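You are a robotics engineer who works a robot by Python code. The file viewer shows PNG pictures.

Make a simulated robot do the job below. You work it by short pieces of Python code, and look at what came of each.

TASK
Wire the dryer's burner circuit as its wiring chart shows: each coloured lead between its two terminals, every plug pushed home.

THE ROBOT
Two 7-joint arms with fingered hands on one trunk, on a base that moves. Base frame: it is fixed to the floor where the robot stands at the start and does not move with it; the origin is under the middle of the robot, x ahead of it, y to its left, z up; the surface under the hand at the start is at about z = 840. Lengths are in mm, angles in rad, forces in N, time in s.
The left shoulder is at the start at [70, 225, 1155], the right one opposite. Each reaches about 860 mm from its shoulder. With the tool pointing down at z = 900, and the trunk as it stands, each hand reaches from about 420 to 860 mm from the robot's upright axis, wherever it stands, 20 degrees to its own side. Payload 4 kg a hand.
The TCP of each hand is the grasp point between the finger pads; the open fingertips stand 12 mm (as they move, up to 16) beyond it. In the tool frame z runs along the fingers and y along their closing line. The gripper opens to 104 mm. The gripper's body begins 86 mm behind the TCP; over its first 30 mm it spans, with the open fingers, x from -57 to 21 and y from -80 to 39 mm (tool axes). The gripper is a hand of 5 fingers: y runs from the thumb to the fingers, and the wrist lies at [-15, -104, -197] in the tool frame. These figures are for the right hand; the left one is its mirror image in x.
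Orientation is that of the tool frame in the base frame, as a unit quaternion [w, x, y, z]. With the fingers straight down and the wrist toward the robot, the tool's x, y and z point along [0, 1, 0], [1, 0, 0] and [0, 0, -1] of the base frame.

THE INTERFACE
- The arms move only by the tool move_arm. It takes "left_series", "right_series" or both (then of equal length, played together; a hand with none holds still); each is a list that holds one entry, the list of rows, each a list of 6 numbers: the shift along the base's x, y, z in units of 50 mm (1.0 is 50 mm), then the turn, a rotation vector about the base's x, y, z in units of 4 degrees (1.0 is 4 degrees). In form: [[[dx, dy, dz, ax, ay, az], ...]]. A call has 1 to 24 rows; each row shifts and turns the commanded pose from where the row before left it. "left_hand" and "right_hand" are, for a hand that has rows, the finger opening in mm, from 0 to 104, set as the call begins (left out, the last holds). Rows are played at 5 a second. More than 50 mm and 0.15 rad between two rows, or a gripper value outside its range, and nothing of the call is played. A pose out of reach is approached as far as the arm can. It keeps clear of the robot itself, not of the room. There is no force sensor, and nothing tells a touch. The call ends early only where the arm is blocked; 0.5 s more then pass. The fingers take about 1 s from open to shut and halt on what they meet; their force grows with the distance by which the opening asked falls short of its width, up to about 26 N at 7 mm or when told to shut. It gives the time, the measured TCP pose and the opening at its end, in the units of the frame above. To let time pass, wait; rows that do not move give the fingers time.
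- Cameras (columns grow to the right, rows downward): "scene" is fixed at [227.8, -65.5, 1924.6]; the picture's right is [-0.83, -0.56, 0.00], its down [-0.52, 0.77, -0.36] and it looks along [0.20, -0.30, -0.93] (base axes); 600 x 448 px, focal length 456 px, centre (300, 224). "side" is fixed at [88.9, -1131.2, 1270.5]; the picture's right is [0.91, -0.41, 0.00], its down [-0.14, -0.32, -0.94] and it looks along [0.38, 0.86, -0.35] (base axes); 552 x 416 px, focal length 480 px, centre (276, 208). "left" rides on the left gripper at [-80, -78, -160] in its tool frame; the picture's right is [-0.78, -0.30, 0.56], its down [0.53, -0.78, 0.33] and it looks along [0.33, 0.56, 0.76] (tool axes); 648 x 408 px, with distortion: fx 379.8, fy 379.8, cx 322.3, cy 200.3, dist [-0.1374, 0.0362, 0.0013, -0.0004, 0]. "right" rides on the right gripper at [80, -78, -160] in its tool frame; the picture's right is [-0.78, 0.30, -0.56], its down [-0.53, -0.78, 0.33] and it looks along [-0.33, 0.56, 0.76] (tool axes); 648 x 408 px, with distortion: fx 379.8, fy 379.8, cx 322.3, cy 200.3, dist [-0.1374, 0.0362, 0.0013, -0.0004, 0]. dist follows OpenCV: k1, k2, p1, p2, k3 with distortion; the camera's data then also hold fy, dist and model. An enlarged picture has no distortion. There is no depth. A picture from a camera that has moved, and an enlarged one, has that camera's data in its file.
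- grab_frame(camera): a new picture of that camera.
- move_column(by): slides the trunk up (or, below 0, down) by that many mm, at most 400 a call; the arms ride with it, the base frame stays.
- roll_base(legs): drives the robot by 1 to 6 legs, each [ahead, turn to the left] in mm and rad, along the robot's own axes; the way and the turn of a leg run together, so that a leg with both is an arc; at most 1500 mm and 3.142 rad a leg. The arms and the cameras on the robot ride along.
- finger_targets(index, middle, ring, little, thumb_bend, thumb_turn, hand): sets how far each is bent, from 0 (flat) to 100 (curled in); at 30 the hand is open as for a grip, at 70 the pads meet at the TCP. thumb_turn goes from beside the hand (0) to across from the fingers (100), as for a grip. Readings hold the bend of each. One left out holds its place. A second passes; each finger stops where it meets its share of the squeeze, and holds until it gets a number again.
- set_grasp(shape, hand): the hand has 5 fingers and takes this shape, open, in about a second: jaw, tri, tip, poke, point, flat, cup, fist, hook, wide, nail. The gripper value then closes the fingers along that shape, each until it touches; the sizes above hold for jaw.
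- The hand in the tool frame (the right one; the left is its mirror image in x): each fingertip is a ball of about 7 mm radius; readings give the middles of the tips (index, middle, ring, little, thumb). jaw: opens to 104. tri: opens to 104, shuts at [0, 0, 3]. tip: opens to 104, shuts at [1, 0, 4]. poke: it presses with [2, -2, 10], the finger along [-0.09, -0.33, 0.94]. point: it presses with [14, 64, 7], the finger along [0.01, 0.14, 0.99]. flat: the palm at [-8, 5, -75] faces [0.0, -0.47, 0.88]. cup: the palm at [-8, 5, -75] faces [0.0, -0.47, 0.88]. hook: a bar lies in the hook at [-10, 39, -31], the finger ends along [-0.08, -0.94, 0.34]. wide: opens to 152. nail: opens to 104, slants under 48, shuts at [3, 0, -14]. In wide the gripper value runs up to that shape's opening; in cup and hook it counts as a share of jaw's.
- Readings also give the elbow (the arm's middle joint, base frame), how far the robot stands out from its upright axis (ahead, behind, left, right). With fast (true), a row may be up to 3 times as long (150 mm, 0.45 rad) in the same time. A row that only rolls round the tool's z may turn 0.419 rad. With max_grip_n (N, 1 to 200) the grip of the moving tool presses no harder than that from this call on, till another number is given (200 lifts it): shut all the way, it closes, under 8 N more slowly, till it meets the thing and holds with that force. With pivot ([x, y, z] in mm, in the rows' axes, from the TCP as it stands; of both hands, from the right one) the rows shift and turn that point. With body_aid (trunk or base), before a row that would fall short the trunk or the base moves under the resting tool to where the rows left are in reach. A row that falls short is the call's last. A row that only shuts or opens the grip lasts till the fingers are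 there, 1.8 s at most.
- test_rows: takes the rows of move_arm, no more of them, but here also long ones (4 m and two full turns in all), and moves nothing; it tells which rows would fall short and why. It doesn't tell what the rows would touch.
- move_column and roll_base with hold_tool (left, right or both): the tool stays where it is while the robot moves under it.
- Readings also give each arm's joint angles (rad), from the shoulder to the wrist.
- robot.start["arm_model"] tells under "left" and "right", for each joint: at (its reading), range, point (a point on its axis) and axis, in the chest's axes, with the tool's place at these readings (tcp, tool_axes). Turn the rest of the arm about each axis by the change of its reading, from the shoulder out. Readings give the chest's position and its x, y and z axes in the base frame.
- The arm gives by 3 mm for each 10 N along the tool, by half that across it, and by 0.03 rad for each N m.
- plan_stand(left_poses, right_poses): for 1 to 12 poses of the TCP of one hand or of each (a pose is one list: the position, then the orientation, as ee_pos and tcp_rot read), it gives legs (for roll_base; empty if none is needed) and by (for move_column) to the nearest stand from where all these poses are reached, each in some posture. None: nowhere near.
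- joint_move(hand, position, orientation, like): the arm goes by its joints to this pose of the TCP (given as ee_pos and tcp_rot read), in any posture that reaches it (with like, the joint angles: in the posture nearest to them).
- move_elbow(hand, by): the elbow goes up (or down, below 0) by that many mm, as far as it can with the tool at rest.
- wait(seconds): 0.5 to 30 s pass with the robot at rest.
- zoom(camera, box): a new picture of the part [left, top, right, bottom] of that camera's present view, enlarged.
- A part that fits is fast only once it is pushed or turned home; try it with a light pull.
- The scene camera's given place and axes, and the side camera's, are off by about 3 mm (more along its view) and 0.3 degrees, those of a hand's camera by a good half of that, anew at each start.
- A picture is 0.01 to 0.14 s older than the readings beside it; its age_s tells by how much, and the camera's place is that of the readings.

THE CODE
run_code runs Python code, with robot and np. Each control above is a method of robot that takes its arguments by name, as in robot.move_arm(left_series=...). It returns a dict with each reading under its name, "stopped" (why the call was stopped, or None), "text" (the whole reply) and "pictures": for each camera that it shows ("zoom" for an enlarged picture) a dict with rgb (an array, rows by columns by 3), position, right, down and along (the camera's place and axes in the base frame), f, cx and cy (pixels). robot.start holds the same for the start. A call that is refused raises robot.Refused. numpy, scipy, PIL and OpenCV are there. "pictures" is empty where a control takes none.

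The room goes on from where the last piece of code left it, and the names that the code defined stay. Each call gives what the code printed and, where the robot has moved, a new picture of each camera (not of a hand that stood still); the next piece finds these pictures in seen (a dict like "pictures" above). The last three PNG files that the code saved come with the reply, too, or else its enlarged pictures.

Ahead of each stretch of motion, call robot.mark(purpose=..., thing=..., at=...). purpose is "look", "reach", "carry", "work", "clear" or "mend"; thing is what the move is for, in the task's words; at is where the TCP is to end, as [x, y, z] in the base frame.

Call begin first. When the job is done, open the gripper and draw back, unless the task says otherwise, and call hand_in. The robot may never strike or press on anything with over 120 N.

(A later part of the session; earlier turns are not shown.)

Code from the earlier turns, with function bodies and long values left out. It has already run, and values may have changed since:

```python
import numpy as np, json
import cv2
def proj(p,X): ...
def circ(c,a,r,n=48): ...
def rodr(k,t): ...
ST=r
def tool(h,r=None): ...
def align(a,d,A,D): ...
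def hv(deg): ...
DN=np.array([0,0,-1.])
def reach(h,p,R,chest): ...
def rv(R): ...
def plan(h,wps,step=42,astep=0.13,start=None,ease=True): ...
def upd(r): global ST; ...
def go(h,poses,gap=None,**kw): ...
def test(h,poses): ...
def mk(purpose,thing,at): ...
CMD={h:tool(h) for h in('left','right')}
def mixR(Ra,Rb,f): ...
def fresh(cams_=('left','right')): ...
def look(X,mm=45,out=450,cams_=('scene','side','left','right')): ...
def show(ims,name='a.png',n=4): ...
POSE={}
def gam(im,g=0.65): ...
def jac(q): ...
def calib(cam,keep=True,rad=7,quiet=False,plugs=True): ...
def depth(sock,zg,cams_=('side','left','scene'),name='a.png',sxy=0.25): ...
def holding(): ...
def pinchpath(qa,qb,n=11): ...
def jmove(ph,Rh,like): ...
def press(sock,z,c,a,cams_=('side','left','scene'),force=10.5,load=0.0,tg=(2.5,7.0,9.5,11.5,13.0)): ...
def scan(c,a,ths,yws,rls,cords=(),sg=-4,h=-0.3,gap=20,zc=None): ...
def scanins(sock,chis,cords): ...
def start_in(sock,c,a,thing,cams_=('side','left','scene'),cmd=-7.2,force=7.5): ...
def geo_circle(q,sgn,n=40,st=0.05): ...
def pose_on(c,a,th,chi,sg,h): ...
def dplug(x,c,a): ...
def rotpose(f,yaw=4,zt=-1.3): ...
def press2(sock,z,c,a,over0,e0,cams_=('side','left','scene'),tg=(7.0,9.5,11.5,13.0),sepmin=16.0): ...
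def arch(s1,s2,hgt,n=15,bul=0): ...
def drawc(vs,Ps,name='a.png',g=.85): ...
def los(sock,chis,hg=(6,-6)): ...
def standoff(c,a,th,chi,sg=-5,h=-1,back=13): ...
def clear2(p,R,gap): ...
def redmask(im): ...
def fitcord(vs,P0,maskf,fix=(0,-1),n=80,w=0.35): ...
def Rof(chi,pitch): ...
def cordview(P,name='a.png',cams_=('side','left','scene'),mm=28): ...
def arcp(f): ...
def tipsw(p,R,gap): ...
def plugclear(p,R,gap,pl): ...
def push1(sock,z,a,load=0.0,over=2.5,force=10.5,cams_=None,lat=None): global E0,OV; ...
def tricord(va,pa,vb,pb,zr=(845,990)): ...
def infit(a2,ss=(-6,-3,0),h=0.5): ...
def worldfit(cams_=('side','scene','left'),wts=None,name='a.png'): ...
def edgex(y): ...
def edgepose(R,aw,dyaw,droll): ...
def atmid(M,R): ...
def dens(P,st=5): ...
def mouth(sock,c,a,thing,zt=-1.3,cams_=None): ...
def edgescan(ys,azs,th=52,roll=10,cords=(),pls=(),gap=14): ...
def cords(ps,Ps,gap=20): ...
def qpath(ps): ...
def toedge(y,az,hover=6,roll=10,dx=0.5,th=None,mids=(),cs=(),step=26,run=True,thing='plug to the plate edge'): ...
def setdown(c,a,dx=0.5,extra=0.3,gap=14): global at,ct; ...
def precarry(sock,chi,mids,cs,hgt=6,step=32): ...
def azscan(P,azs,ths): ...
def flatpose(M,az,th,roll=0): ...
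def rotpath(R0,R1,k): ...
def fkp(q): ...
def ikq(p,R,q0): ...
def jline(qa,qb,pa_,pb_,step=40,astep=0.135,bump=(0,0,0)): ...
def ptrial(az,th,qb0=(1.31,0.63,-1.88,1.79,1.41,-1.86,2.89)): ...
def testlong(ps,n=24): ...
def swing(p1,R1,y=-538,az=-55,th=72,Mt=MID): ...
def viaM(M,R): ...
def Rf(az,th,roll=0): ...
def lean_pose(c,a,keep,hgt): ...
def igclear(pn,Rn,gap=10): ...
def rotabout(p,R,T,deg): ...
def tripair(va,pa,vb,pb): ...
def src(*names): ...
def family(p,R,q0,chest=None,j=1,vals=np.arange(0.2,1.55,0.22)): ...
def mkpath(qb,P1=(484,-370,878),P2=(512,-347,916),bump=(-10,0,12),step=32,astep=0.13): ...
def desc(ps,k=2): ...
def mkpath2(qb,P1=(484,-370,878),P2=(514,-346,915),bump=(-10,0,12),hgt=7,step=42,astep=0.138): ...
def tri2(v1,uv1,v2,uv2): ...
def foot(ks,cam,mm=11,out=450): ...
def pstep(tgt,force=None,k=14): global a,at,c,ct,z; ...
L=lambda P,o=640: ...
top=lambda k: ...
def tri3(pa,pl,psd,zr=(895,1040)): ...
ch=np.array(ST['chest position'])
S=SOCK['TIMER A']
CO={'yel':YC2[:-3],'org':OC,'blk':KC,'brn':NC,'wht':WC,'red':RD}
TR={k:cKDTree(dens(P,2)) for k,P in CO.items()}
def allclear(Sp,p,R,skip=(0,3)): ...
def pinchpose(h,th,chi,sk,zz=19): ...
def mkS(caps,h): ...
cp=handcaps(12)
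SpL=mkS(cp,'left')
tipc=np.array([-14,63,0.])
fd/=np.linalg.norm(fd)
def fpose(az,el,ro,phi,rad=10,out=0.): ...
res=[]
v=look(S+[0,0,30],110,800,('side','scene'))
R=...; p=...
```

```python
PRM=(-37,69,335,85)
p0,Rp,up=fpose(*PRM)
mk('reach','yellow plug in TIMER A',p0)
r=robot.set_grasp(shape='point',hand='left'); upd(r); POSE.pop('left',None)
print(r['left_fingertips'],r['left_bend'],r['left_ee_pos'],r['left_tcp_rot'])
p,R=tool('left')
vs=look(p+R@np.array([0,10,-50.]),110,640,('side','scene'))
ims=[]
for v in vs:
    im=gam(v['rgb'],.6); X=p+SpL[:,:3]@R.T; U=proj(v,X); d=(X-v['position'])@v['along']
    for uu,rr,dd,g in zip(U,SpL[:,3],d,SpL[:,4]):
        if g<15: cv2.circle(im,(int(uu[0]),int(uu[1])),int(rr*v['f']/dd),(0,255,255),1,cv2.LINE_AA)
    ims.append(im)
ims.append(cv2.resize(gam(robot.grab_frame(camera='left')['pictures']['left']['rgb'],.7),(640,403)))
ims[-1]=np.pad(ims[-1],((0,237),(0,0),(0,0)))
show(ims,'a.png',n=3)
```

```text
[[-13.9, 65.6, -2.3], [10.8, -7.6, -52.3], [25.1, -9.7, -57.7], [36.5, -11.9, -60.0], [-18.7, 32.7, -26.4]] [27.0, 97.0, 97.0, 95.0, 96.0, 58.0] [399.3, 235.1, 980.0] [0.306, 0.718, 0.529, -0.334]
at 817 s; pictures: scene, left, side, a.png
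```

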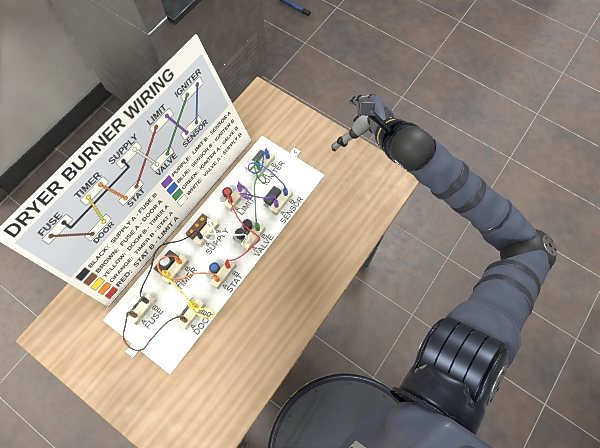

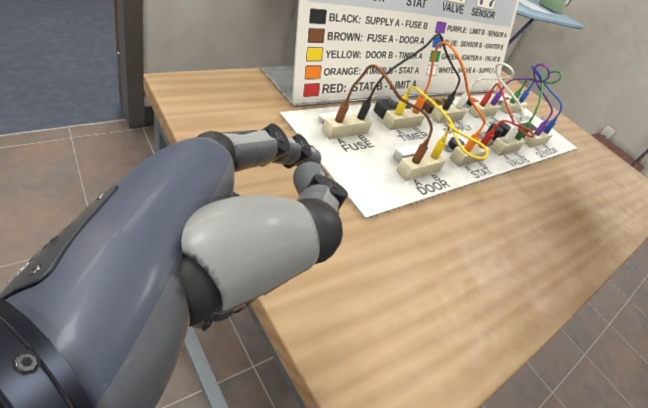

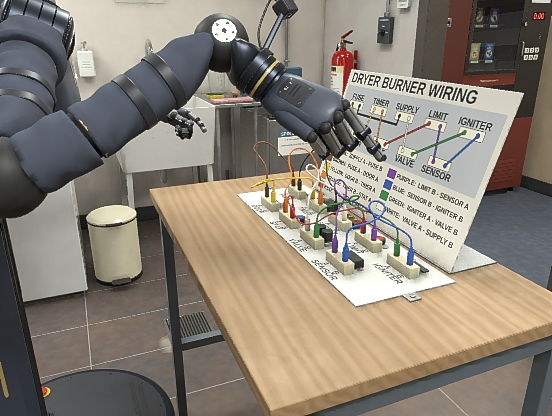

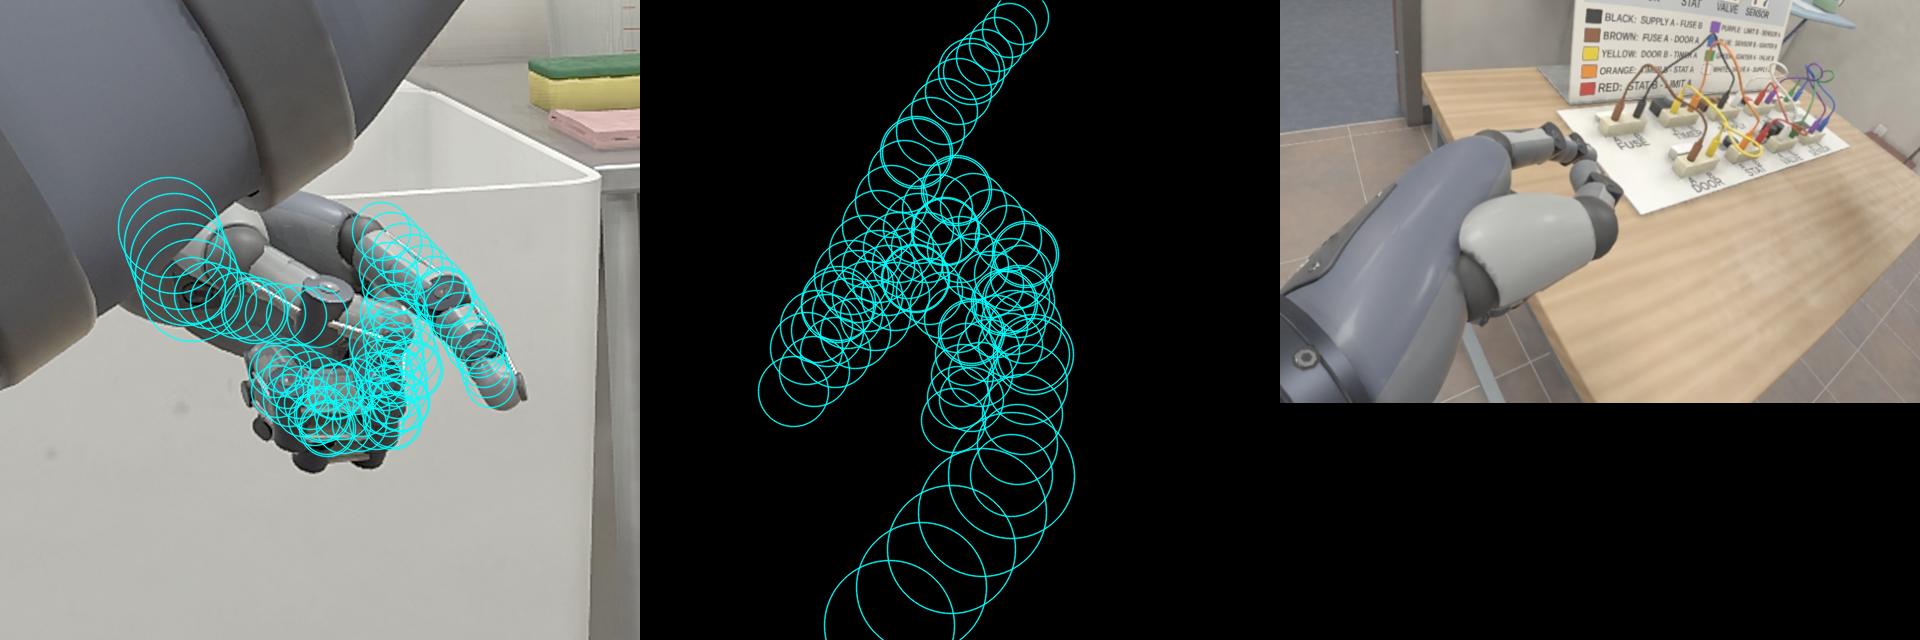

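```python
p,R=tool('left')
C0=p+R@np.array([0,15,-45.])
vs=look(C0,75,900,('side',))
fresh(['left'])
vl=robot.zoom(camera='left',box=[100,90,400,330])['pictures']['zoom']
print(vl['rgb'].shape,[k for k in vl.keys()])
v=vs[0]; im=gam(v['rgb'],.55)
T=np.array(ST['left_fingertips']); 
for t in T:
    uu=proj(v,(p+R@t)[None])[0]; d=(p+R@t-v['position'])@v['along']
    cv2.circle(im,(int(uu[0]),int(uu[1])),int(7*v['f']/d),(0,255,255),1,cv2.LINE_AA)
for ax,col in zip(np.eye(3),((255,0,0),(0,255,0),(0,0,255))):
    a,b=proj(v,np.array([p,p+R@ax*20])); cv2.line(im,tuple(a.astype(int)),tuple(b.astype(int)),col,2)
print('view dir in tool',(R.T@((C0-v['position'])/np.linalg.norm(C0-v['position']))).round(2))
im2=gam(vl['rgb'],.8).copy()
for t in T:
    uu=proj(vl,(p+R@t)[None])[0]; d=(p+R@t-np.array(vl['position']))@np.array(vl['along'])
    cv2.circle(im2,(int(uu[0]),int(uu[1])),int(7*vl['f']/d),(0,255,255),1,cv2.LINE_AA)
from PIL import Image
Image.fromarray(im).save('a.png'); Image.fromarray(im2).save('b.png')
VS_,VL_=v,vl
```

```text
(411, 648, 3) ['position', 'right', 'down', 'along', 'f', 'cx', 'cy', 'age_s', 'rgb']
view dir in tool [ 0.72 -0.04 -0.69]
at 817 s; pictures: a.png, b.png
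```

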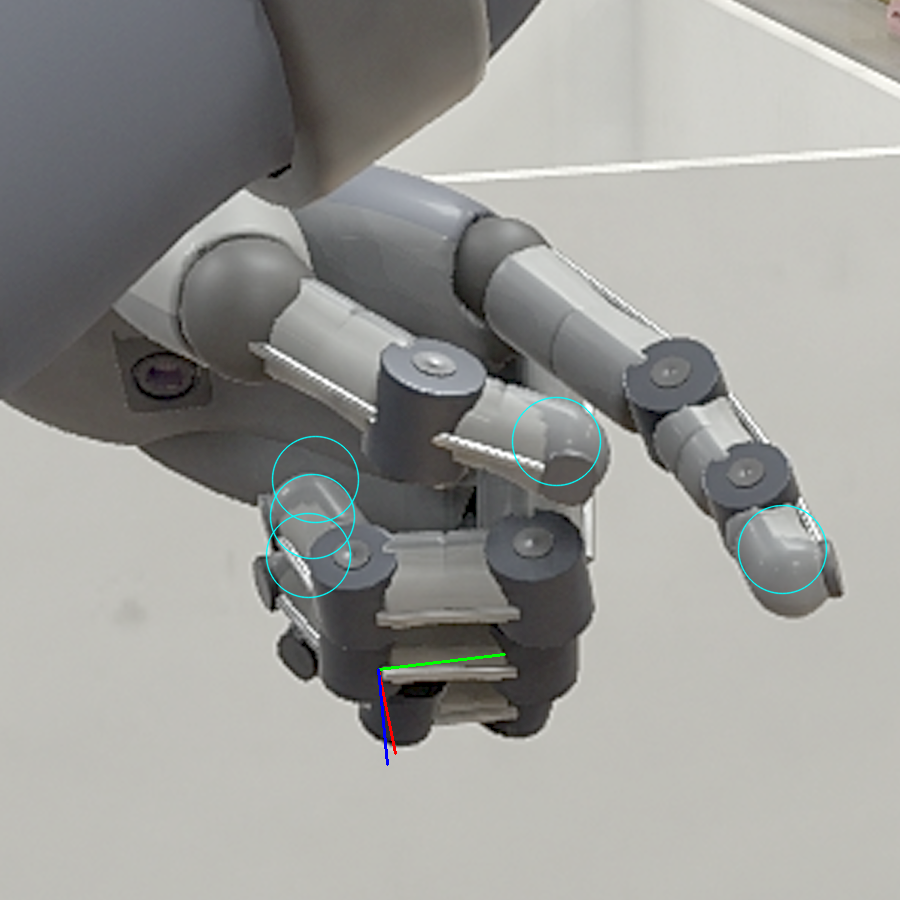

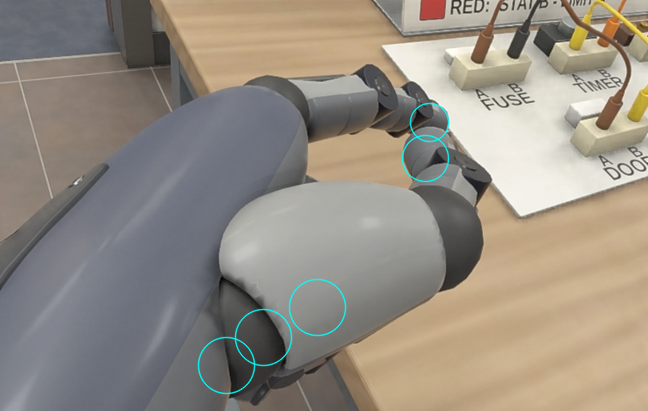

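```python
def rayd(v,uv):
    d=np.array(v['along'])+np.array(v['right'])*(uv[0]-v['cx'])/v['f']+np.array(v['down'])*(uv[1]-v['cy'])/v['f']; return np.array(v['position'],float),d/np.linalg.norm(d)
def trii(obs):
    A=np.zeros((3,3));b=np.zeros(3)
    for v,uv in obs:
        o,d=rayd(v,uv); M=np.eye(3)-np.outer(d,d); A+=M;b+=M@o
    X=np.linalg.solve(A,b); return X
p,R=tool('left')
for n,a,b in [('thumb IP',(427,405),(458,180)),('thumb MCP',(243,305),(440,240)),('thumb tip',(558,452),(428,150)),('idx PIP',(675,405),(372,100)),('idx DIP',(750,495),(410,110)),('idx MCP',(505,268),(275,107)),('idx tip',(788,566),(430,120))]:
    X=trii([(VS_,a),(VL_,b)]); print(n,(R.T@(X-p)).round(1))
print(robot.grab_frame(camera='left')['left_fingertips'])
```

```text
thumb IP [-27.4  14.8 -30.2]
thumb MCP [-28.5 -12.7 -54.5]
thumb tip [-19.5  34.2 -24.9]
idx PIP [-13.5  53.  -37.8]
idx DIP [-14.2  62.5 -15.4]
idx MCP [ -9.1  28.9 -76.7]
idx tip [-13.4  67.   -0.3]
Traceback (most recent call last):
  File "code586", line 11, in <module>
    print(robot.grab_frame(camera='left')['left_fingertips'])
          ~~~~~~~~~~~~~~~~~~~~~~~~~~~~~~~^^^^^^^^^^^^^^^^^^^
KeyError: 'left_fingertips'
at 817 s; pictures: none, as the robot has not moved
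```

```python
def seg(a,b,ra,rb,g,n=6):
    t=np.linspace(0,1,n)[:,None]; return np.c_[np.array(a)*(1-t)+np.array(b)*t,ra*(1-t)+rb*t,np.full(n,g)]
SpL0=SpL.copy()
tipc=np.array([-13.8,66,-1.5])
new=[seg(tipc,[-14.2,62.5,-15.4],7.5,8.5,0,5),seg([-14.2,62.5,-15.4],[-13.5,53,-37.8],8.5,10,1),seg([-13.5,53,-37.8],[-10,29,-77],10,10,2,8),
     seg([-19.3,33.5,-25.5],[-26,13,-31],9,11.5,3),seg([-26,13,-31],[-27,-13,-55],11.5,13,4,7),seg([-27,-13,-55],[-4,-37,-100],14,18,5,7)]
SpL=np.vstack(new+[SpL0[SpL0[:,4]>5]])
res=[]
for az in range(-70,-10,6):
  for el in (58,62,66,70,74,78):
    for ro in range(290,371,10):
      for phi in (60,85,110):
        m={}
        for out in (-3,10,30,50,70,95):
            p,R,u=fpose(az,el,ro,phi,out=out)
            X=p+SpL[:,:3]@R.T
            for k in ('yel','org','blk','brn'):
                d=TR[k].query(X)[0]-SpL[:,3]-2
                if k=='yel': d=d[SpL[:,4]>0]
                m[k]=min(m.get(k,99),d.min())
        res.append((min(m['yel']+4,m['org'],m['blk'],m['brn']),az,el,ro,phi,[round(x,1) for x in m.values()]))
res.sort(key=lambda r:-r[0])
for r in res[:16]:
    p,R,u=fpose(*r[1:5]); print(round(r[0],1),r[1:],p.round(0),round(np.degrees(np.linalg.norm(rv(R@tool('left')[1].T)))))
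```

```text
3.4 (-46, 74, 340, 110, [np.float64(-0.6), np.float64(8.1), np.float64(4.2), np.float64(5.8)]) [589. -65. 884.] 49
1.8 (-28, 70, 360, 110, [np.float64(-1.7), np.float64(1.8), np.float64(5.8), np.float64(2.2)]) [591. -63. 880.] 54
1.5 (-40, 74, 350, 110, [np.float64(-0.2), np.float64(6.0), np.float64(1.5), np.float64(4.5)]) [592. -61. 884.] 52
1.4 (-34, 74, 350, 85, [np.float64(-2.6), np.float64(4.2), np.float64(3.6), np.float64(9.0)]) [592. -66. 884.] 51
1.3 (-46, 78, 340, 110, [np.float64(-2.7), np.float64(4.8), np.float64(1.4), np.float64(15.6)]) [588. -64. 889.] 51
1.2 (-28, 74, 360, 85, [np.float64(-0.5), np.float64(1.7), np.float64(1.2), np.float64(8.5)]) [595. -62. 884.] 54
1.1 (-58, 74, 330, 110, [np.float64(1.6), np.float64(13.2), np.float64(1.1), np.float64(3.3)]) [590. -63. 885.] 47
0.9 (-34, 70, 350, 85, [np.float64(-2.2), np.float64(6.7), np.float64(5.2), np.float64(0.9)]) [593. -66. 879.] 51
0.5 (-34, 70, 350, 110, [np.float64(-3.5), np.float64(5.2), np.float64(8.8), np.float64(2.9)]) [588. -67. 879.] 51
0.5 (-46, 74, 340, 85, [np.float64(0.5), np.float64(10.0), np.float64(0.5), np.float64(5.0)]) [593. -64. 884.] 49
0.4 (-28, 70, 360, 85, [np.float64(-0.0), np.float64(3.1), np.float64(2.5), np.float64(0.4)]) [595. -62. 880.] 54
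0.4 (-40, 78, 350, 110, [np.float64(-0.4), np.float64(3.2), np.float64(0.4), np.float64(14.5)]) [591. -61. 888.] 53
0.2 (-34, 74, 350, 110, [np.float64(-3.8), np.float64(2.5), np.float64(7.2), np.float64(10.3)]) [588. -66. 884.] 51
0.1 (-52, 74, 330, 110, [np.float64(-3.9), np.float64(10.1), np.float64(2.9), np.float64(7.9)]) [586. -68. 885.] 46
0.0 (-28, 74, 360, 110, [np.float64(-1.8), np.float64(0.0), np.float64(4.2), np.float64(9.6)]) [590. -63. 884.] 54
-0.1 (-34, 70, 350, 60, [np.float64(-2.9), np.float64(6.4), np.float64(1.0), np.float64(-0.1)]) [597. -68. 879.] 51
at 817 s; pictures: none, as the robot has not moved
```

```python
from scipy.optimize import minimize
def sc(x,det=False):
    m={}
    for out in (-4,5,15,30,45,60,75,95):
        p,R,u=fpose(*x,out=out); X=p+SpL[:,:3]@R.T
        for k in ('yel','org','blk','brn'):
            d=TR[k].query(X)[0]-SpL[:,3]-2
            if k=='yel': d=d[SpL[:,4]>0]
            m[k]=min(m.get(k,99),d.min())
    if det: return {k:round(float(v),1) for k,v in m.items()}
    return -min(m['yel']+3,m['org'],m['blk'],m['brn'])
best=[]
rng=np.random.default_rng(0)
for i in range(14):
    x0=np.array([-46,73,342,105])+rng.normal(size=4)*[8,2,8,10]
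    r_=minimize(sc,x0,method='Nelder-Mead',options=dict(maxfev=220,initial_simplex=x0+np.r_[[np.zeros(4)],np.diag([5,2,5,10])]))
    best.append((r_.fun,r_.x))
best.sort(key=lambda b:b[0])
for f_,x in best[:6]: print(round(-f_,1),x.round(1),sc(x,True))
PRM=tuple(best[0][1]); pP,RP,uP=fpose(*PRM); pA=fpose(*PRM,out=125)[0]
pc,Rc=CMD['left']
wps=[(np.array([505,75,1035.]),mixR(Rc,RP,.75)),(fpose(*PRM,out=150)[0]+[-5,12,0],RP),(fpose(*PRM,out=105)[0],RP,25)]
P1=plan('left',wps)
for p_,R_ in P1:
    a=allclear(SpL,p_,R_); k=min(a,key=lambda k:a[k][0]); print(p_.round(0),k,a[k])
print(test('left',P1+[(fpose(*PRM,out=o)[0],RP) for o in (70,35,0,-8)]))
```

```text
3.0 [-54.2  73.9 332.4 114.2] {'yel': -0.0, 'org': 11.2, 'blk': 3.0, 'brn': 3.2}
2.9 [-50.7  73.7 336.1 111.4] {'yel': -0.1, 'org': 10.3, 'blk': 2.9, 'brn': 2.9}
2.9 [-49.9  73.7 337.1 112.4] {'yel': -0.1, 'org': 9.8, 'blk': 2.9, 'brn': 3.0}
2.9 [-50.3  73.7 336.6 112.5] {'yel': -0.1, 'org': 10.0, 'blk': 2.9, 'brn': 3.0}
2.9 [-46.5  73.6 340.7 109.7] {'yel': -0.1, 'org': 8.8, 'blk': 2.9, 'brn': 2.9}
2.9 [-36.   72.7 352.2 105.6] {'yel': -0.1, 'org': 5.1, 'blk': 2.9, 'brn': 2.9}
[409. 219. 984.] blocks (99.0, 0)
[428. 189. 995.] blocks (99.0, 0)
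[ 448.  160. 1005.] brn (95.5, 0)
[ 468.  130. 1016.] brn (69.4, 0)
[ 488.  101. 1026.] brn (55.7, 0)
[ 508.   71. 1035.] brn (59.1, 0)
[ 526.   39. 1032.] brn (67.9, 7)
[ 545.    7. 1030.] brn (66.2, 10)
[ 560.  -21. 1024.] org (45.1, 0)
[ 566.  -30. 1005.] org (26.4, 0)
[570. -37. 992.] org (16.2, 0)
[571. -41. 985.] org (13.1, 0)
every row is in reach
left fingertips at the last pose, as now bent (base frame): [[641.0, -107.0, 886.0], [585.0, -46.0, 925.0], [589.0, -31.0, 929.0], [594.0, -19.0, 929.0], [609.0, -93.0, 908.0]]
at 817 s; pictures: scene, side
```

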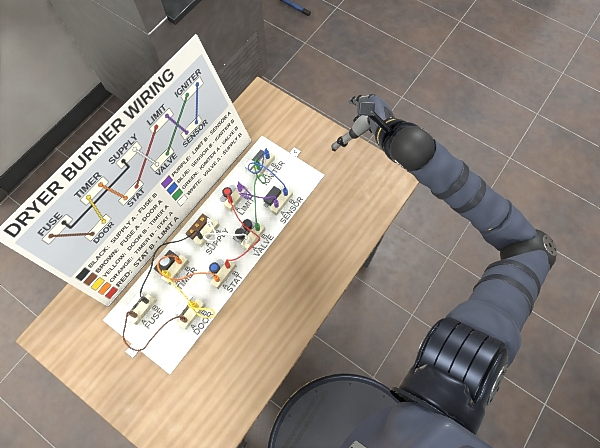

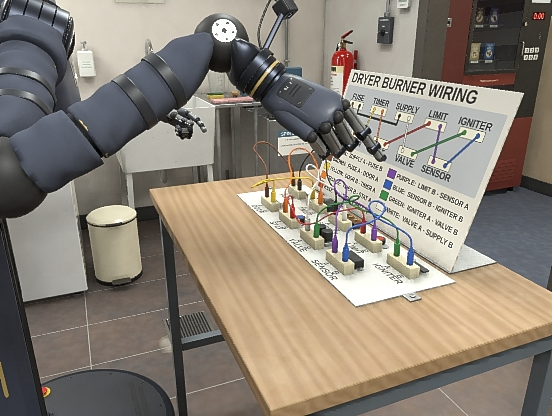

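```python
PRM=(-48,74,338.5,110); print(sc(PRM,True))
pP,RP,uP=fpose(*PRM)
wps=[(np.array([505,75,1030.]),mixR(Rc,RP,.75)),(fpose(*PRM,out=145)[0]+[-5,12,0],RP),(fpose(*PRM,out=85)[0],RP,25)]
P1=plan('left',wps)
print(min(min(v[0] for v in allclear(SpL,p_,R_).values()) for p_,R_ in P1))
mk('reach','yellow plug in TIMER A',pP)
go('left',P1); POSE.pop('left',None)
def ovl(v,p,R,g_=.6,cords=True):
    im=gam(v['rgb'],g_).copy(); X=p+SpL[:,:3]@R.T
    t=p+R@np.array(ST['left_fingertips'][0]); uu=proj(v,t[None])[0]; d=(t-v['position'])@v['along']
    cv2.circle(im,(int(uu[0]),int(uu[1])),int(7*v['f']/d),(0,255,255),1,cv2.LINE_AA)
    L=np.array([t+uP*s for s in np.linspace(0,(fpose(*PRM)[0]-p)@uP,12)])
    for uu in proj(v,L): cv2.circle(im,(int(uu[0]),int(uu[1])),2,(255,0,255),-1)
    E=proj(v,circ(S+[0,0,25.6],DN,6,24))
    for uu in E: cv2.circle(im,(int(uu[0]),int(uu[1])),1,(0,0,255),-1)
    return im
p,R=tool('left'); print(ST['left_fingertips'],ST['left_joint angles'])
vs=look(S+[-15,15,75],85,640,('side','scene','left'))
show([ovl(v,p,R) for v in vs],'a.png',n=3)
```

```text
{'yel': -0.7, 'org': 9.0, 'blk': 3.2, 'brn': 4.2}
7.1
t=820.2 left at [574.1 -47.6 965.3] err [ 0.59 -0.96 -0.44] rot [0.1  0.26 0.31] gap 96.1 chest z 1263.2 elbow [306.4, 277.5, 1037.9] stopped None
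[[-12.4, 61.5, -0.2], [9.8, -7.2, -57.8], [24.6, -9.0, -63.1], [37.2, -10.6, -66.0], [-18.3, 31.0, -26.6]] [0.768, 0.197, -0.88, 1.662, 0.443, -1.272, 0.545]
at 820 s; pictures: scene, left, side, a.png
```

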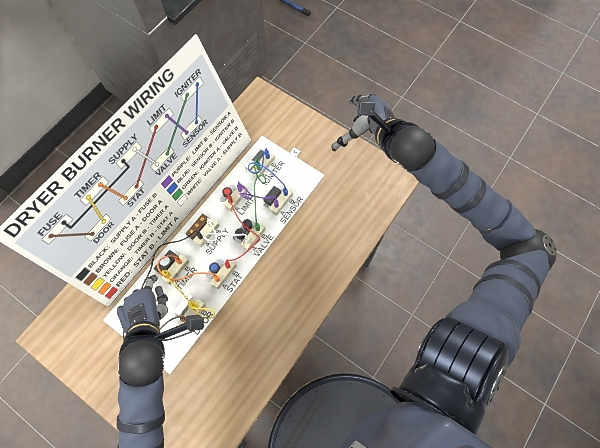

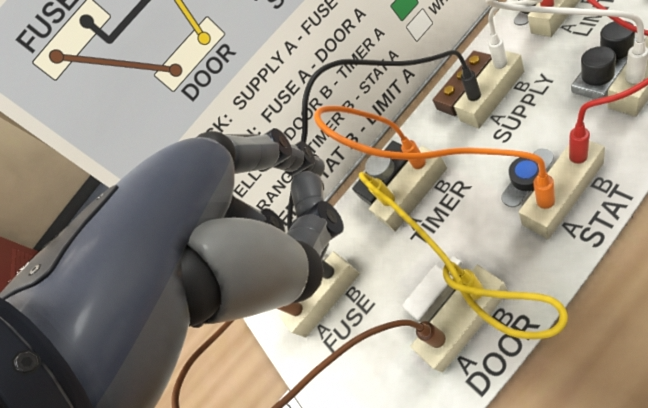

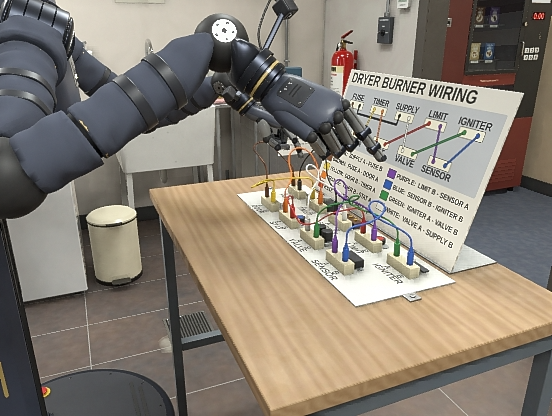

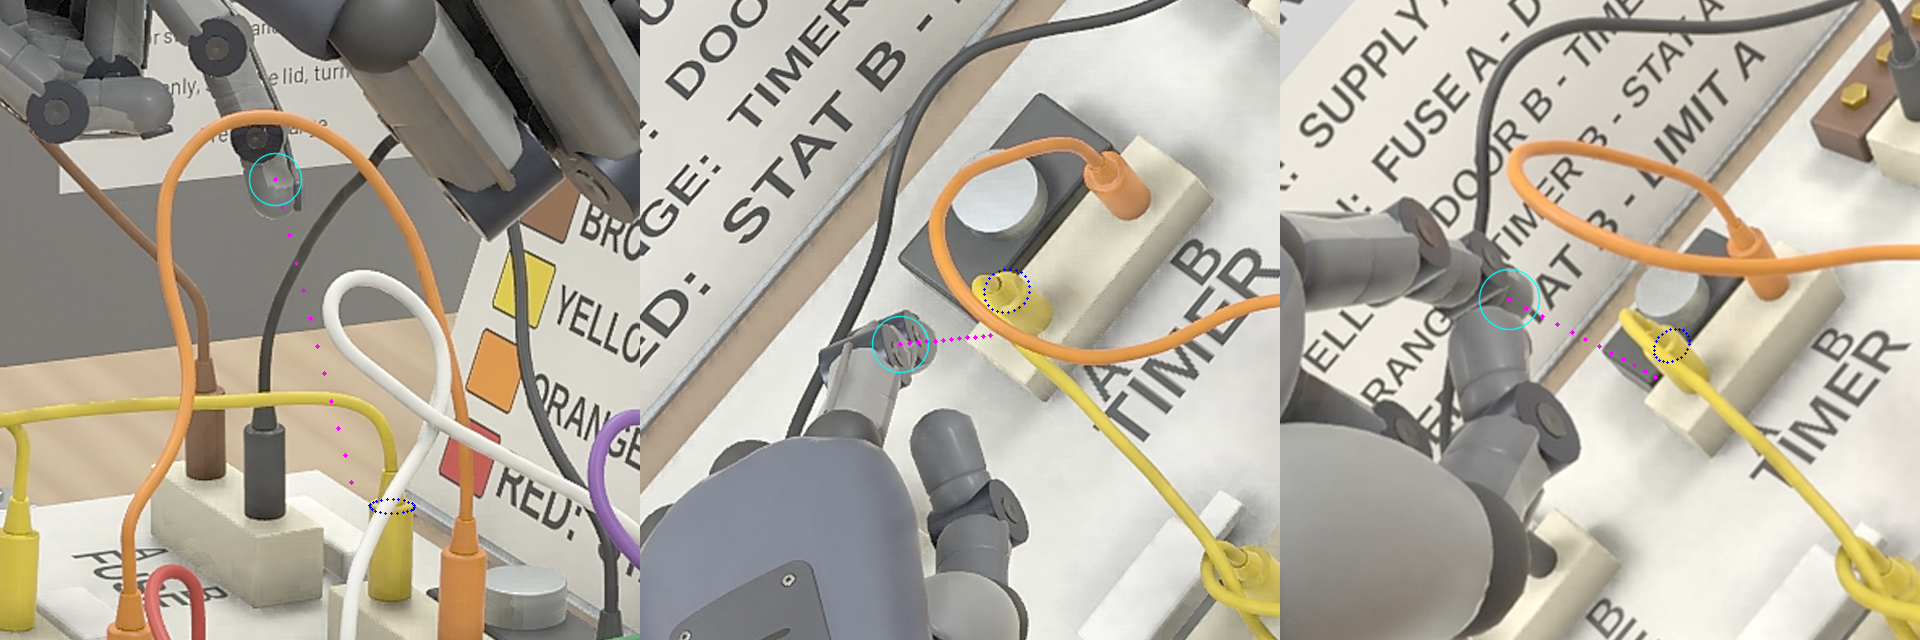

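```python
p,R=tool('left'); t=p+R@np.array(ST['left_fingertips'][0]); print(t.round(1))
try:
    print(calib('left'))
except Exception as e: print('calib',e)
vs=look(t,22,600,('side','scene','left')); VT=vs
ims=[]
for v in vs:
    im=gam(v['rgb'],.55).copy(); uu=proj(v,t[None])[0]; d=(t-v['position'])@v['along']
    cv2.circle(im,(int(uu[0]),int(uu[1])),int(7*v['f']/d),(0,255,255),1,cv2.LINE_AA); ims.append(im); print(uu.round(0),round(v['f']/d,2))
show(ims,'a.png',n=3)
```

```text
[623.4 -85.5 973.7]
calib left [ 0.85  0.08 -5.75 -0.16  0.08 -0.15] {'DOOR A*': 0.2, 'SUPPLY A*': 0.2, 'TIMER A*': 0.7, 'STAT A*': 0.1}
None
[300. 300.] 13.74
[300. 300.] 14.41
[300. 300.] 13.71
at 820 s; pictures: a.png
```

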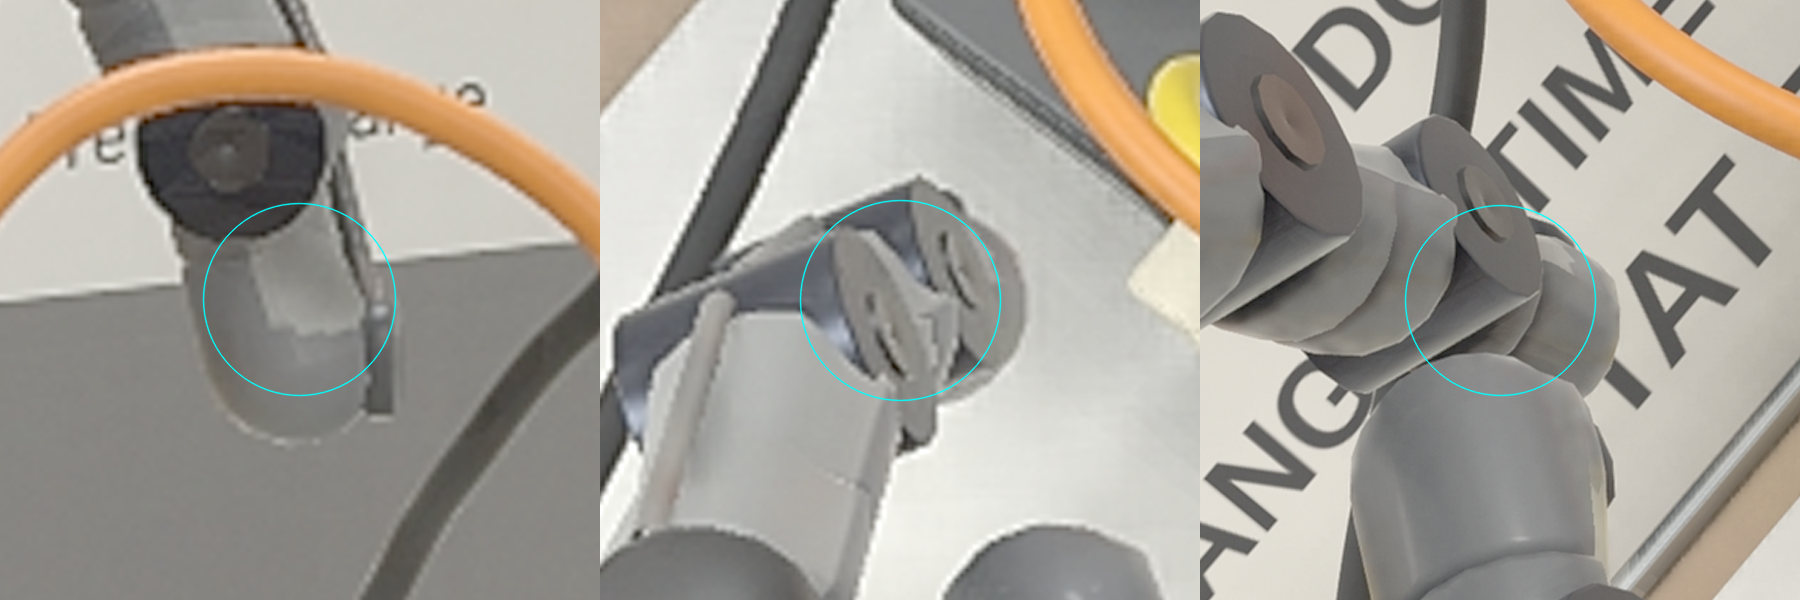

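```python
obs=[(VT[0],(297,352)),(VT[1],(331,305)),(VT[2],(326,318))]
X=trii(obs); print(X.round(1),(X-t).round(1),[ (proj(v,X[None])[0]-np.array(uv)).round(0) for v,uv in obs])
print('2 fixed',(trii(obs[:2])-t).round(1))
tip_real=R.T@(X-p); print('tip in reported tool frame',tip_real.round(1))
# plug top now
z,cP,aP=depth('TIMER A',-9.3,('side','left','scene'),name='a.png')
print(cP,aP)
```

```text
[623.  -86.3 970.3] [-0.4 -0.7 -3.4] [array([ 2., -4.]), array([-5.,  2.]), array([8., 1.])]
2 fixed [-0.6 -1.  -3.6]
tip in reported tool frame [-12.9  61.1   3.2]
depth: tip-socket [ 0.   -0.32 -9.07] lean [-0.57 -2.44] score 0.28
[ 645.12 -114.06  876.35] [-0.01 -0.04 -1.  ]
at 820 s; pictures: a.png
```

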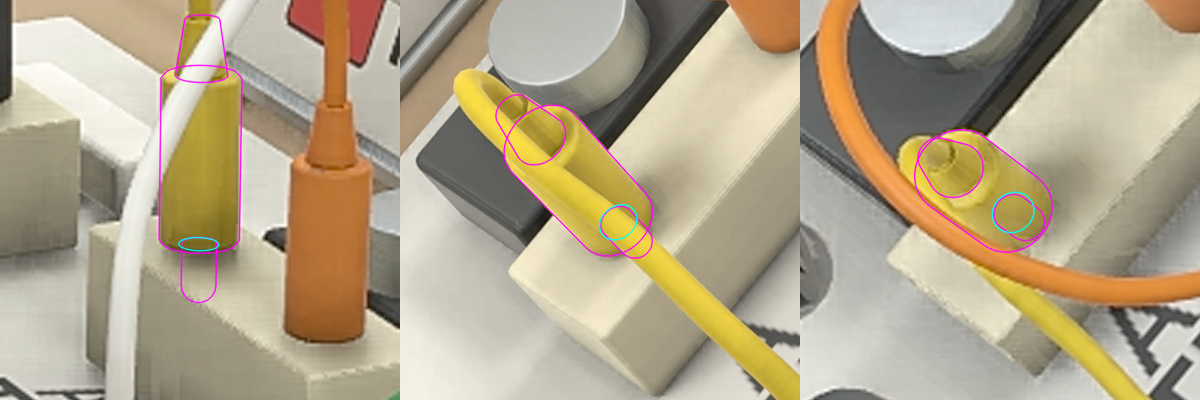

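```python
tipc=tip_real.copy()
off=R.T@np.array([-0.4,-0.7,-3.4])
SpL1=SpL.copy(); SpL=SpL1.copy()
dI=np.array([-12.4,61.5,-0.2])-np.array([-13.8,66,-1.5])
m=SpL[:,4]<=2; w=np.clip((SpL[m,2]+77)/75.5,0,1)[:,None]; SpL[m,:3]+=w*dI
SpL[:,:3]+=off
SH=cP-aP*13.0; print(SH)
BT=SH+hv(110)*9.4+[0,0,6.0]
def ppose(out): return BT-uP*out-RP@tipc
for o in (70,50,30,10,0,-6):
    a=allclear(SpL,ppose(o),RP); print(o,ppose(o).round(1),{k:a[k] for k in('yel','org','blk','brn','plugs')})
print(CMD['left'][0],(BT-(CMD['left'][0]+RP@tipc))@uP, np.cross(BT-(CMD['left'][0]+RP@tipc),uP))
```

```text
[ 645.25 -113.51  889.33]
70 [580.5 -51.4 957.3] {'yel': (37.6, 0), 'org': (8.8, 1), 'blk': (3.2, 0), 'brn': (38.9, 13), 'plugs': (74.4, 0)}
50 [584.2 -55.5 938.1] {'yel': (19.8, 0), 'org': (10.4, 2), 'blk': (4.2, 1), 'brn': (33.5, 13), 'plugs': (62.6, 11)}
30 [587.9 -59.6 918.9] {'yel': (6.0, 0), 'org': (13.3, 15), 'blk': (6.4, 1), 'brn': (30.5, 13), 'plugs': (43.8, 11)}
10 [591.6 -63.7 899.7] {'yel': (0.6, 3), 'org': (13.3, 15), 'blk': (2.5, 11), 'brn': (18.7, 18), 'plugs': (26.1, 11)}
0 [593.4 -65.8 890.1] {'yel': (-3.2, 3), 'org': (17.5, 15), 'blk': (1.0, 11), 'brn': (10.5, 18), 'plugs': (18.2, 11)}
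-6 [594.5 -67.  884.3] {'yel': (-2.1, 4), 'org': (19.6, 15), 'blk': (-1.7, 14), 'brn': (5.5, 18), 'plugs': (12.6, 14)}
[573.51 -46.64 965.74] 80.32679108030725 [ 2.87  5.16 -0.55]
at 820 s; pictures: none, as the robot has not moved
```

```python
def fp2(x,out):
    _,R,u=fpose(*x); return SH+hv(x[3])*9.4+[0,0,6.0]-u*out-R@tipc,R,u
def sc2(x,det=False):
    m={}
    for out in (-4,0,5,15,30,45,60):
        p,R,u=fp2(x,out); X=p+SpL[:,:3]@R.T
        for k in ('yel','org','blk','brn'):
            d=TR[k].query(X)[0]-SpL[:,3]-2
            if k=='yel': d=d[SpL[:,4]>0]
            m[k]=min(m.get(k,99),d.min())
    if det: return {k:round(float(v),1) for k,v in m.items()}
    return -min(m['yel']+1,m['org'],m['blk'],m['brn'])
best=[]
for i in range(20):
    x0=np.array(PRM)+rng.normal(size=4)*[8,2,8,10]
    r_=minimize(sc2,x0,method='Nelder-Mead',options=dict(maxfev=220,initial_simplex=x0+np.r_[[np.zeros(4)],np.diag([5,2,5,10])]))
    best.append((r_.fun,r_.x))
best.sort(key=lambda b:b[0])
for f_,x in best[:8]: print(round(-f_,1),x.round(1),sc2(x,True),round(np.degrees(np.linalg.norm(rv(fp2(x,0)[1]@RP.T))),1))
```

```text
-0.2 [-33.1  69.8 356.1 107.8] {'yel': -1.2, 'org': 6.6, 'blk': -0.2, 'brn': -0.2} 7.1
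-0.3 [-46.5  71.1 341.  113.2] {'yel': -1.3, 'org': 11.2, 'blk': -0.3, 'brn': -0.3} 3.1
-0.3 [-45.9  71.1 341.7 113.7] {'yel': -1.3, 'org': 10.9, 'blk': -0.3, 'brn': -0.3} 3.2
-0.3 [-46.5  71.1 341.2 115.7] {'yel': -1.3, 'org': 11.0, 'blk': -0.3, 'brn': -0.3} 3.2
-0.3 [-42.4  70.9 346.  115. ] {'yel': -1.3, 'org': 9.6, 'blk': -0.3, 'brn': -0.3} 4.2
-0.3 [-46.   71.1 341.2 110.3] {'yel': -1.3, 'org': 11.2, 'blk': -0.3, 'brn': -0.2} 3.1
-0.3 [-42.4  70.9 345.8 113.2] {'yel': -1.3, 'org': 9.7, 'blk': -0.3, 'brn': -0.3} 4.1
-0.3 [-40.4  70.7 348.2 113.4] {'yel': -1.3, 'org': 9.0, 'blk': -0.3, 'brn': -0.3} 4.7
at 820 s; pictures: none, as the robot has not moved
```

```python
PRM=(-46.5,72,340.5,111)
pP,RP,uP=fp2(PRM,0)
mk('reach','yellow plug in TIMER A',pP)
P2=plan('left',[(fp2(PRM,55)[0],RP,18),(fp2(PRM,14)[0],RP,12)])
go('left',P2); POSE.pop('left',None)
def viewt(mm=45,out=600,X=None):
    p,R=tool('left'); t=p+R@(np.array(ST['left_fingertips'][0])+tip_real-np.array([-12.4,61.5,-0.2])); print('tip',t.round(1),'rel shoulder',(t-SH).round(1),ST['left_fingertips'][0],ST['left_bend'])
    vs=look(SH+[-8,6,8] if X is None else X,mm,out,('side','scene','left')); ims=[]
    for v in vs:
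        im=gam(v['rgb'],.6).copy(); uu=proj(v,t[None])[0]; d=(t-v['position'])@v['along']
        cv2.circle(im,(int(uu[0]),int(uu[1])),int(6.8*v['f']/d),(0,255,255),1,cv2.LINE_AA); ims.append(im)
    show(ims,'a.png',n=3); return vs,t
vs,t=viewt()
```

```text
t=821.8 left at [588.5 -61.1 900.1] err [-2.25  1.34 -1.04] rot [0.08 0.52 0.17] gap 96.1 chest z 1261.8 elbow [291.8, 263.5, 1018.9] stopped None
tip [ 636.8 -100.1  907.1] rel shoulder [-8.4 13.4 17.8] [-12.4, 61.5, -0.2] [29.0, 100.0, 100.0, 100.0, 99.0, 87.0]
at 822 s; pictures: scene, left, side, a.png
```

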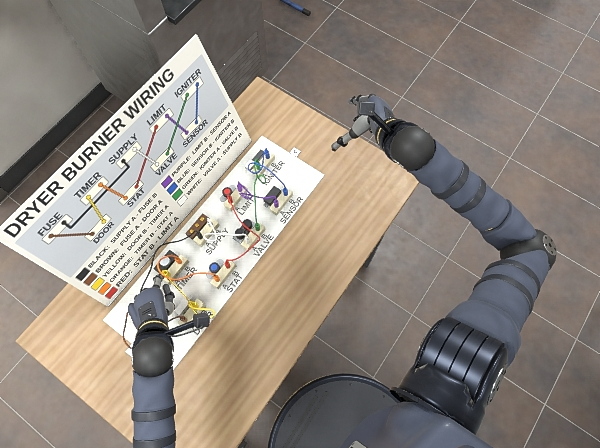

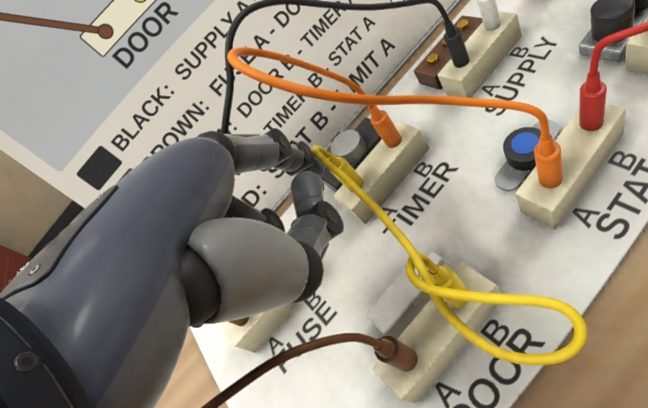

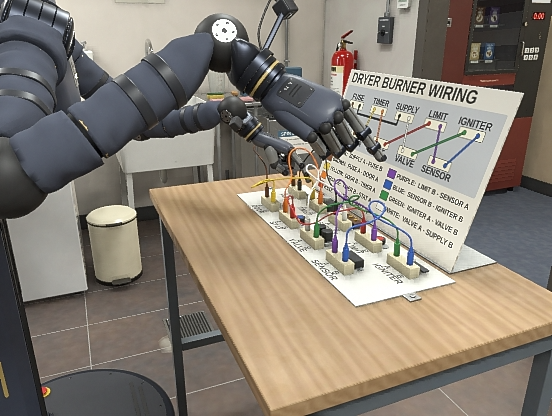

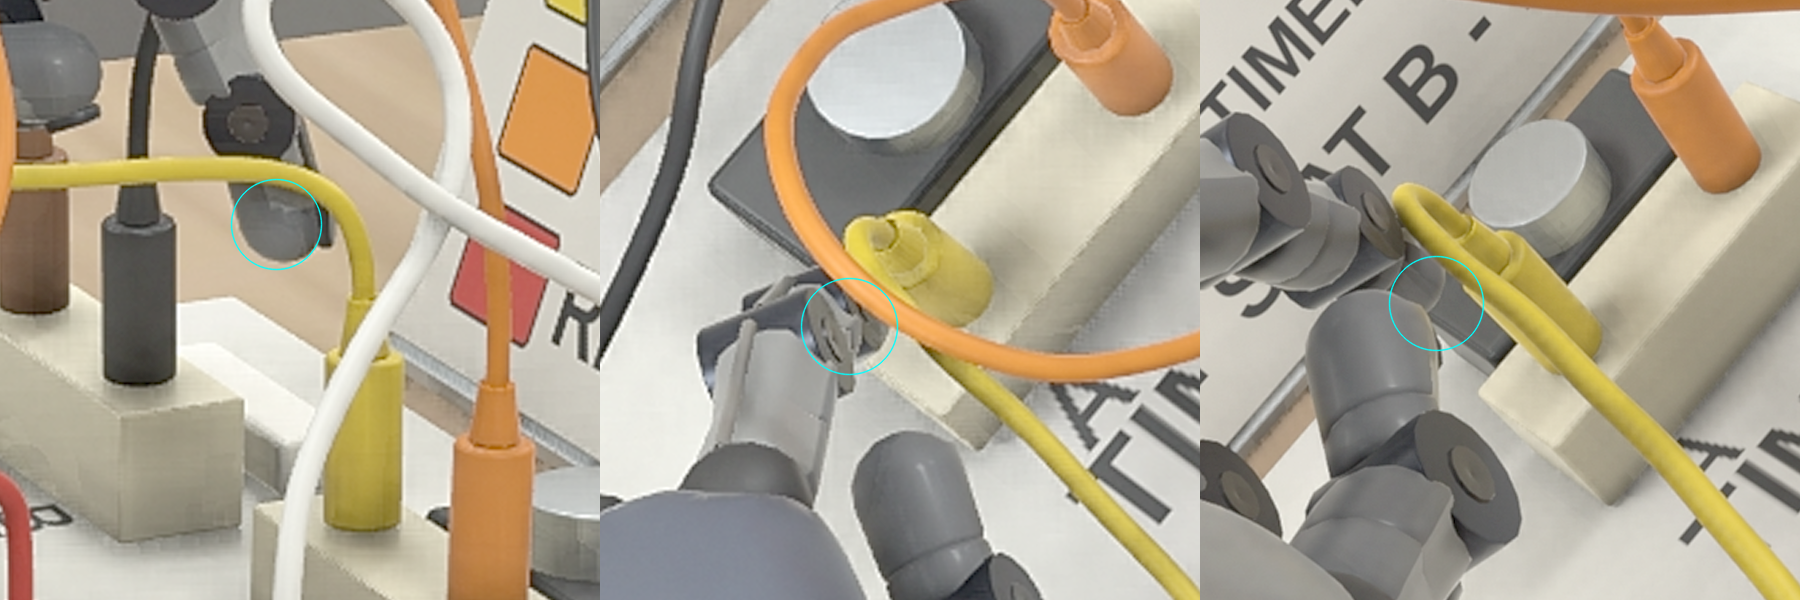

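```python
calib('left')
p,R=tool('left'); print(p,CMD['left'][0])
t=CMD['left'][0]+RP@tipc; print('cmd tip',t.round(1))
vs=look(SH+[-4,6,10],22,640,('side','scene','left')); VT=vs; ims=[]
for v in vs:
    im=gam(v['rgb'],.55).copy(); uu=proj(v,t[None])[0]; d=(t-v['position'])@v['along']
    cv2.circle(im,(int(uu[0]),int(uu[1])),int(6.8*v['f']/d),(0,255,255),1,cv2.LINE_AA)
    for e in proj(v,circ(SH,DN,6,30)): cv2.circle(im,(int(e[0]),int(e[1])),1,(0,0,255),-1)
    ims.append(im); print(uu.round(0),round(v['f']/d,2))
show(ims,'a.png',n=3)
```

```text
calib left [-1.31 -0.78 -8.34 -0.19 -0.46 -0.17] {'SUPPLY A*': 0.1, 'TIMER A*': 0.3, 'STAT A*': 0.2, 'TIMER B*': 0.4}
[588.5 -61.1 900.1] [590.75 -62.44 901.14]
cmd tip [ 638.9 -101.6  908.6]
[252. 171.] 14.59
[248. 376.] 15.43
[210. 321.] 15.18
at 822 s; pictures: a.png
```

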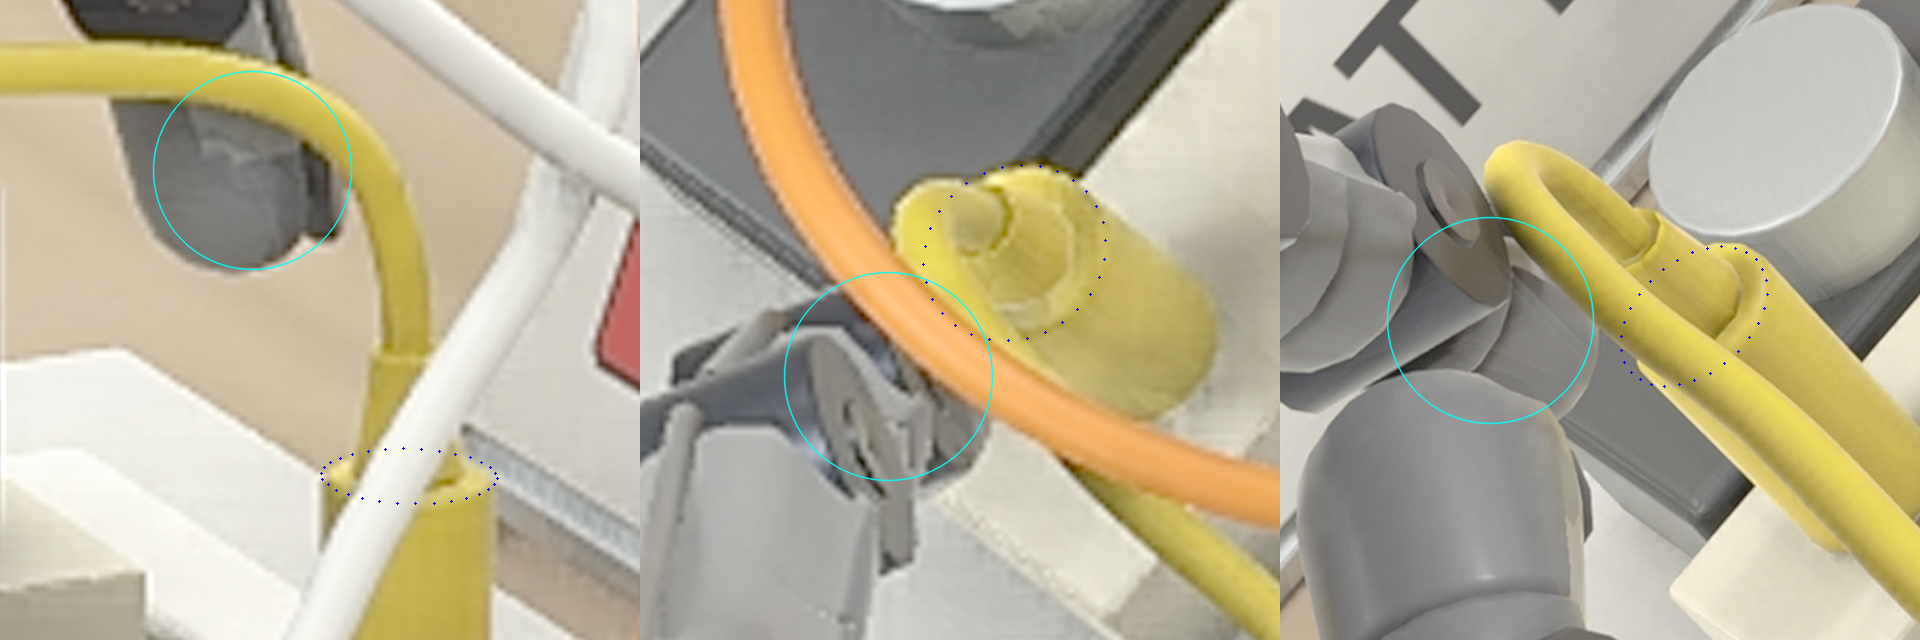

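```python
obs=[(VT[0],(231,180)),(VT[1],(246,395)),(VT[2],(214,340))]
X=trii(obs); print(X.round(1),(X-t).round(1),[ (proj(v,X[None])[0]-np.array(uv)).round(0) for v,uv in obs])
print('rel SH',(X-SH).round(1))
dcorr=X-t
BT=SH+hv(108)*9.2+[0,0,5.9]
print('need',(BT-X).round(1),'u',uP.round(2))
```

```text
[ 638.1 -100.6  908. ] [-0.8  1.  -0.7] [array([ 5., -2.]), array([4., 3.]), array([-1.,  2.])]
rel SH [-7.1 12.9 18.6]
need [  4.3  -4.1 -12.7] u [ 0.21 -0.22 -0.95]
at 822 s; pictures: none, as the robot has not moved
```

```python
pC=CMD['left'][0]+(BT-X)
pdir=np.array([0.12,-0.2,-0.97]); pdir/=np.linalg.norm(pdir)
mk('work','yellow plug in TIMER A',pC+pdir*7)
p0=CMD['left'][0]
go('left',[(p0+(pC-p0)*0.35,RP),(p0+(pC-p0)*0.7,RP),(pC,RP),(pC+pdir*2,RP),(pC+pdir*4,RP)]); POSE.pop('left',None)
print(ST['left_fingertips'][0],ST['left_bend'])
def pv():
    try: calib('left')
    except Exception as e: print('calib',e)
    vs=look(SH+[-3,4,-5],30,620,('side','scene','left')); ims=[]
    for v in vs:
        im=gam(v['rgb'],.55).copy()
        for e in proj(v,circ(SH,DN,6,30)): cv2.circle(im,(int(e[0]),int(e[1])),1,(0,0,255),-1)
        ims.append(im)
    show(ims,'a.png',n=3)
    show(foot(['TIMER A'],'side',13,400)+foot(['TIMER A'],'left',13,400)+foot(['FUSE A','FUSE B'],'side',13,400),'b.png',n=4)
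pv()
```

```text
t=823.3 left at [594.4 -67.2 885.6] err [-1.09  0.18  1.08] rot [-0.16  0.26  0.34] gap 96.1 chest z 1261.9 elbow [289.0, 254.8, 1016.7] stopped None
[-14.0, 64.2, -1.0] [28.0, 100.0, 100.0, 100.0, 99.0, 87.0]
calib left [-0.97 -0.72 -6.27  0.14 -0.33 -0.19] {'SUPPLY A*': 0.2, 'STAT A*': 0.2, 'TIMER B*': 0.3}
at 823 s; pictures: scene, left, side, a.png, b.png
```

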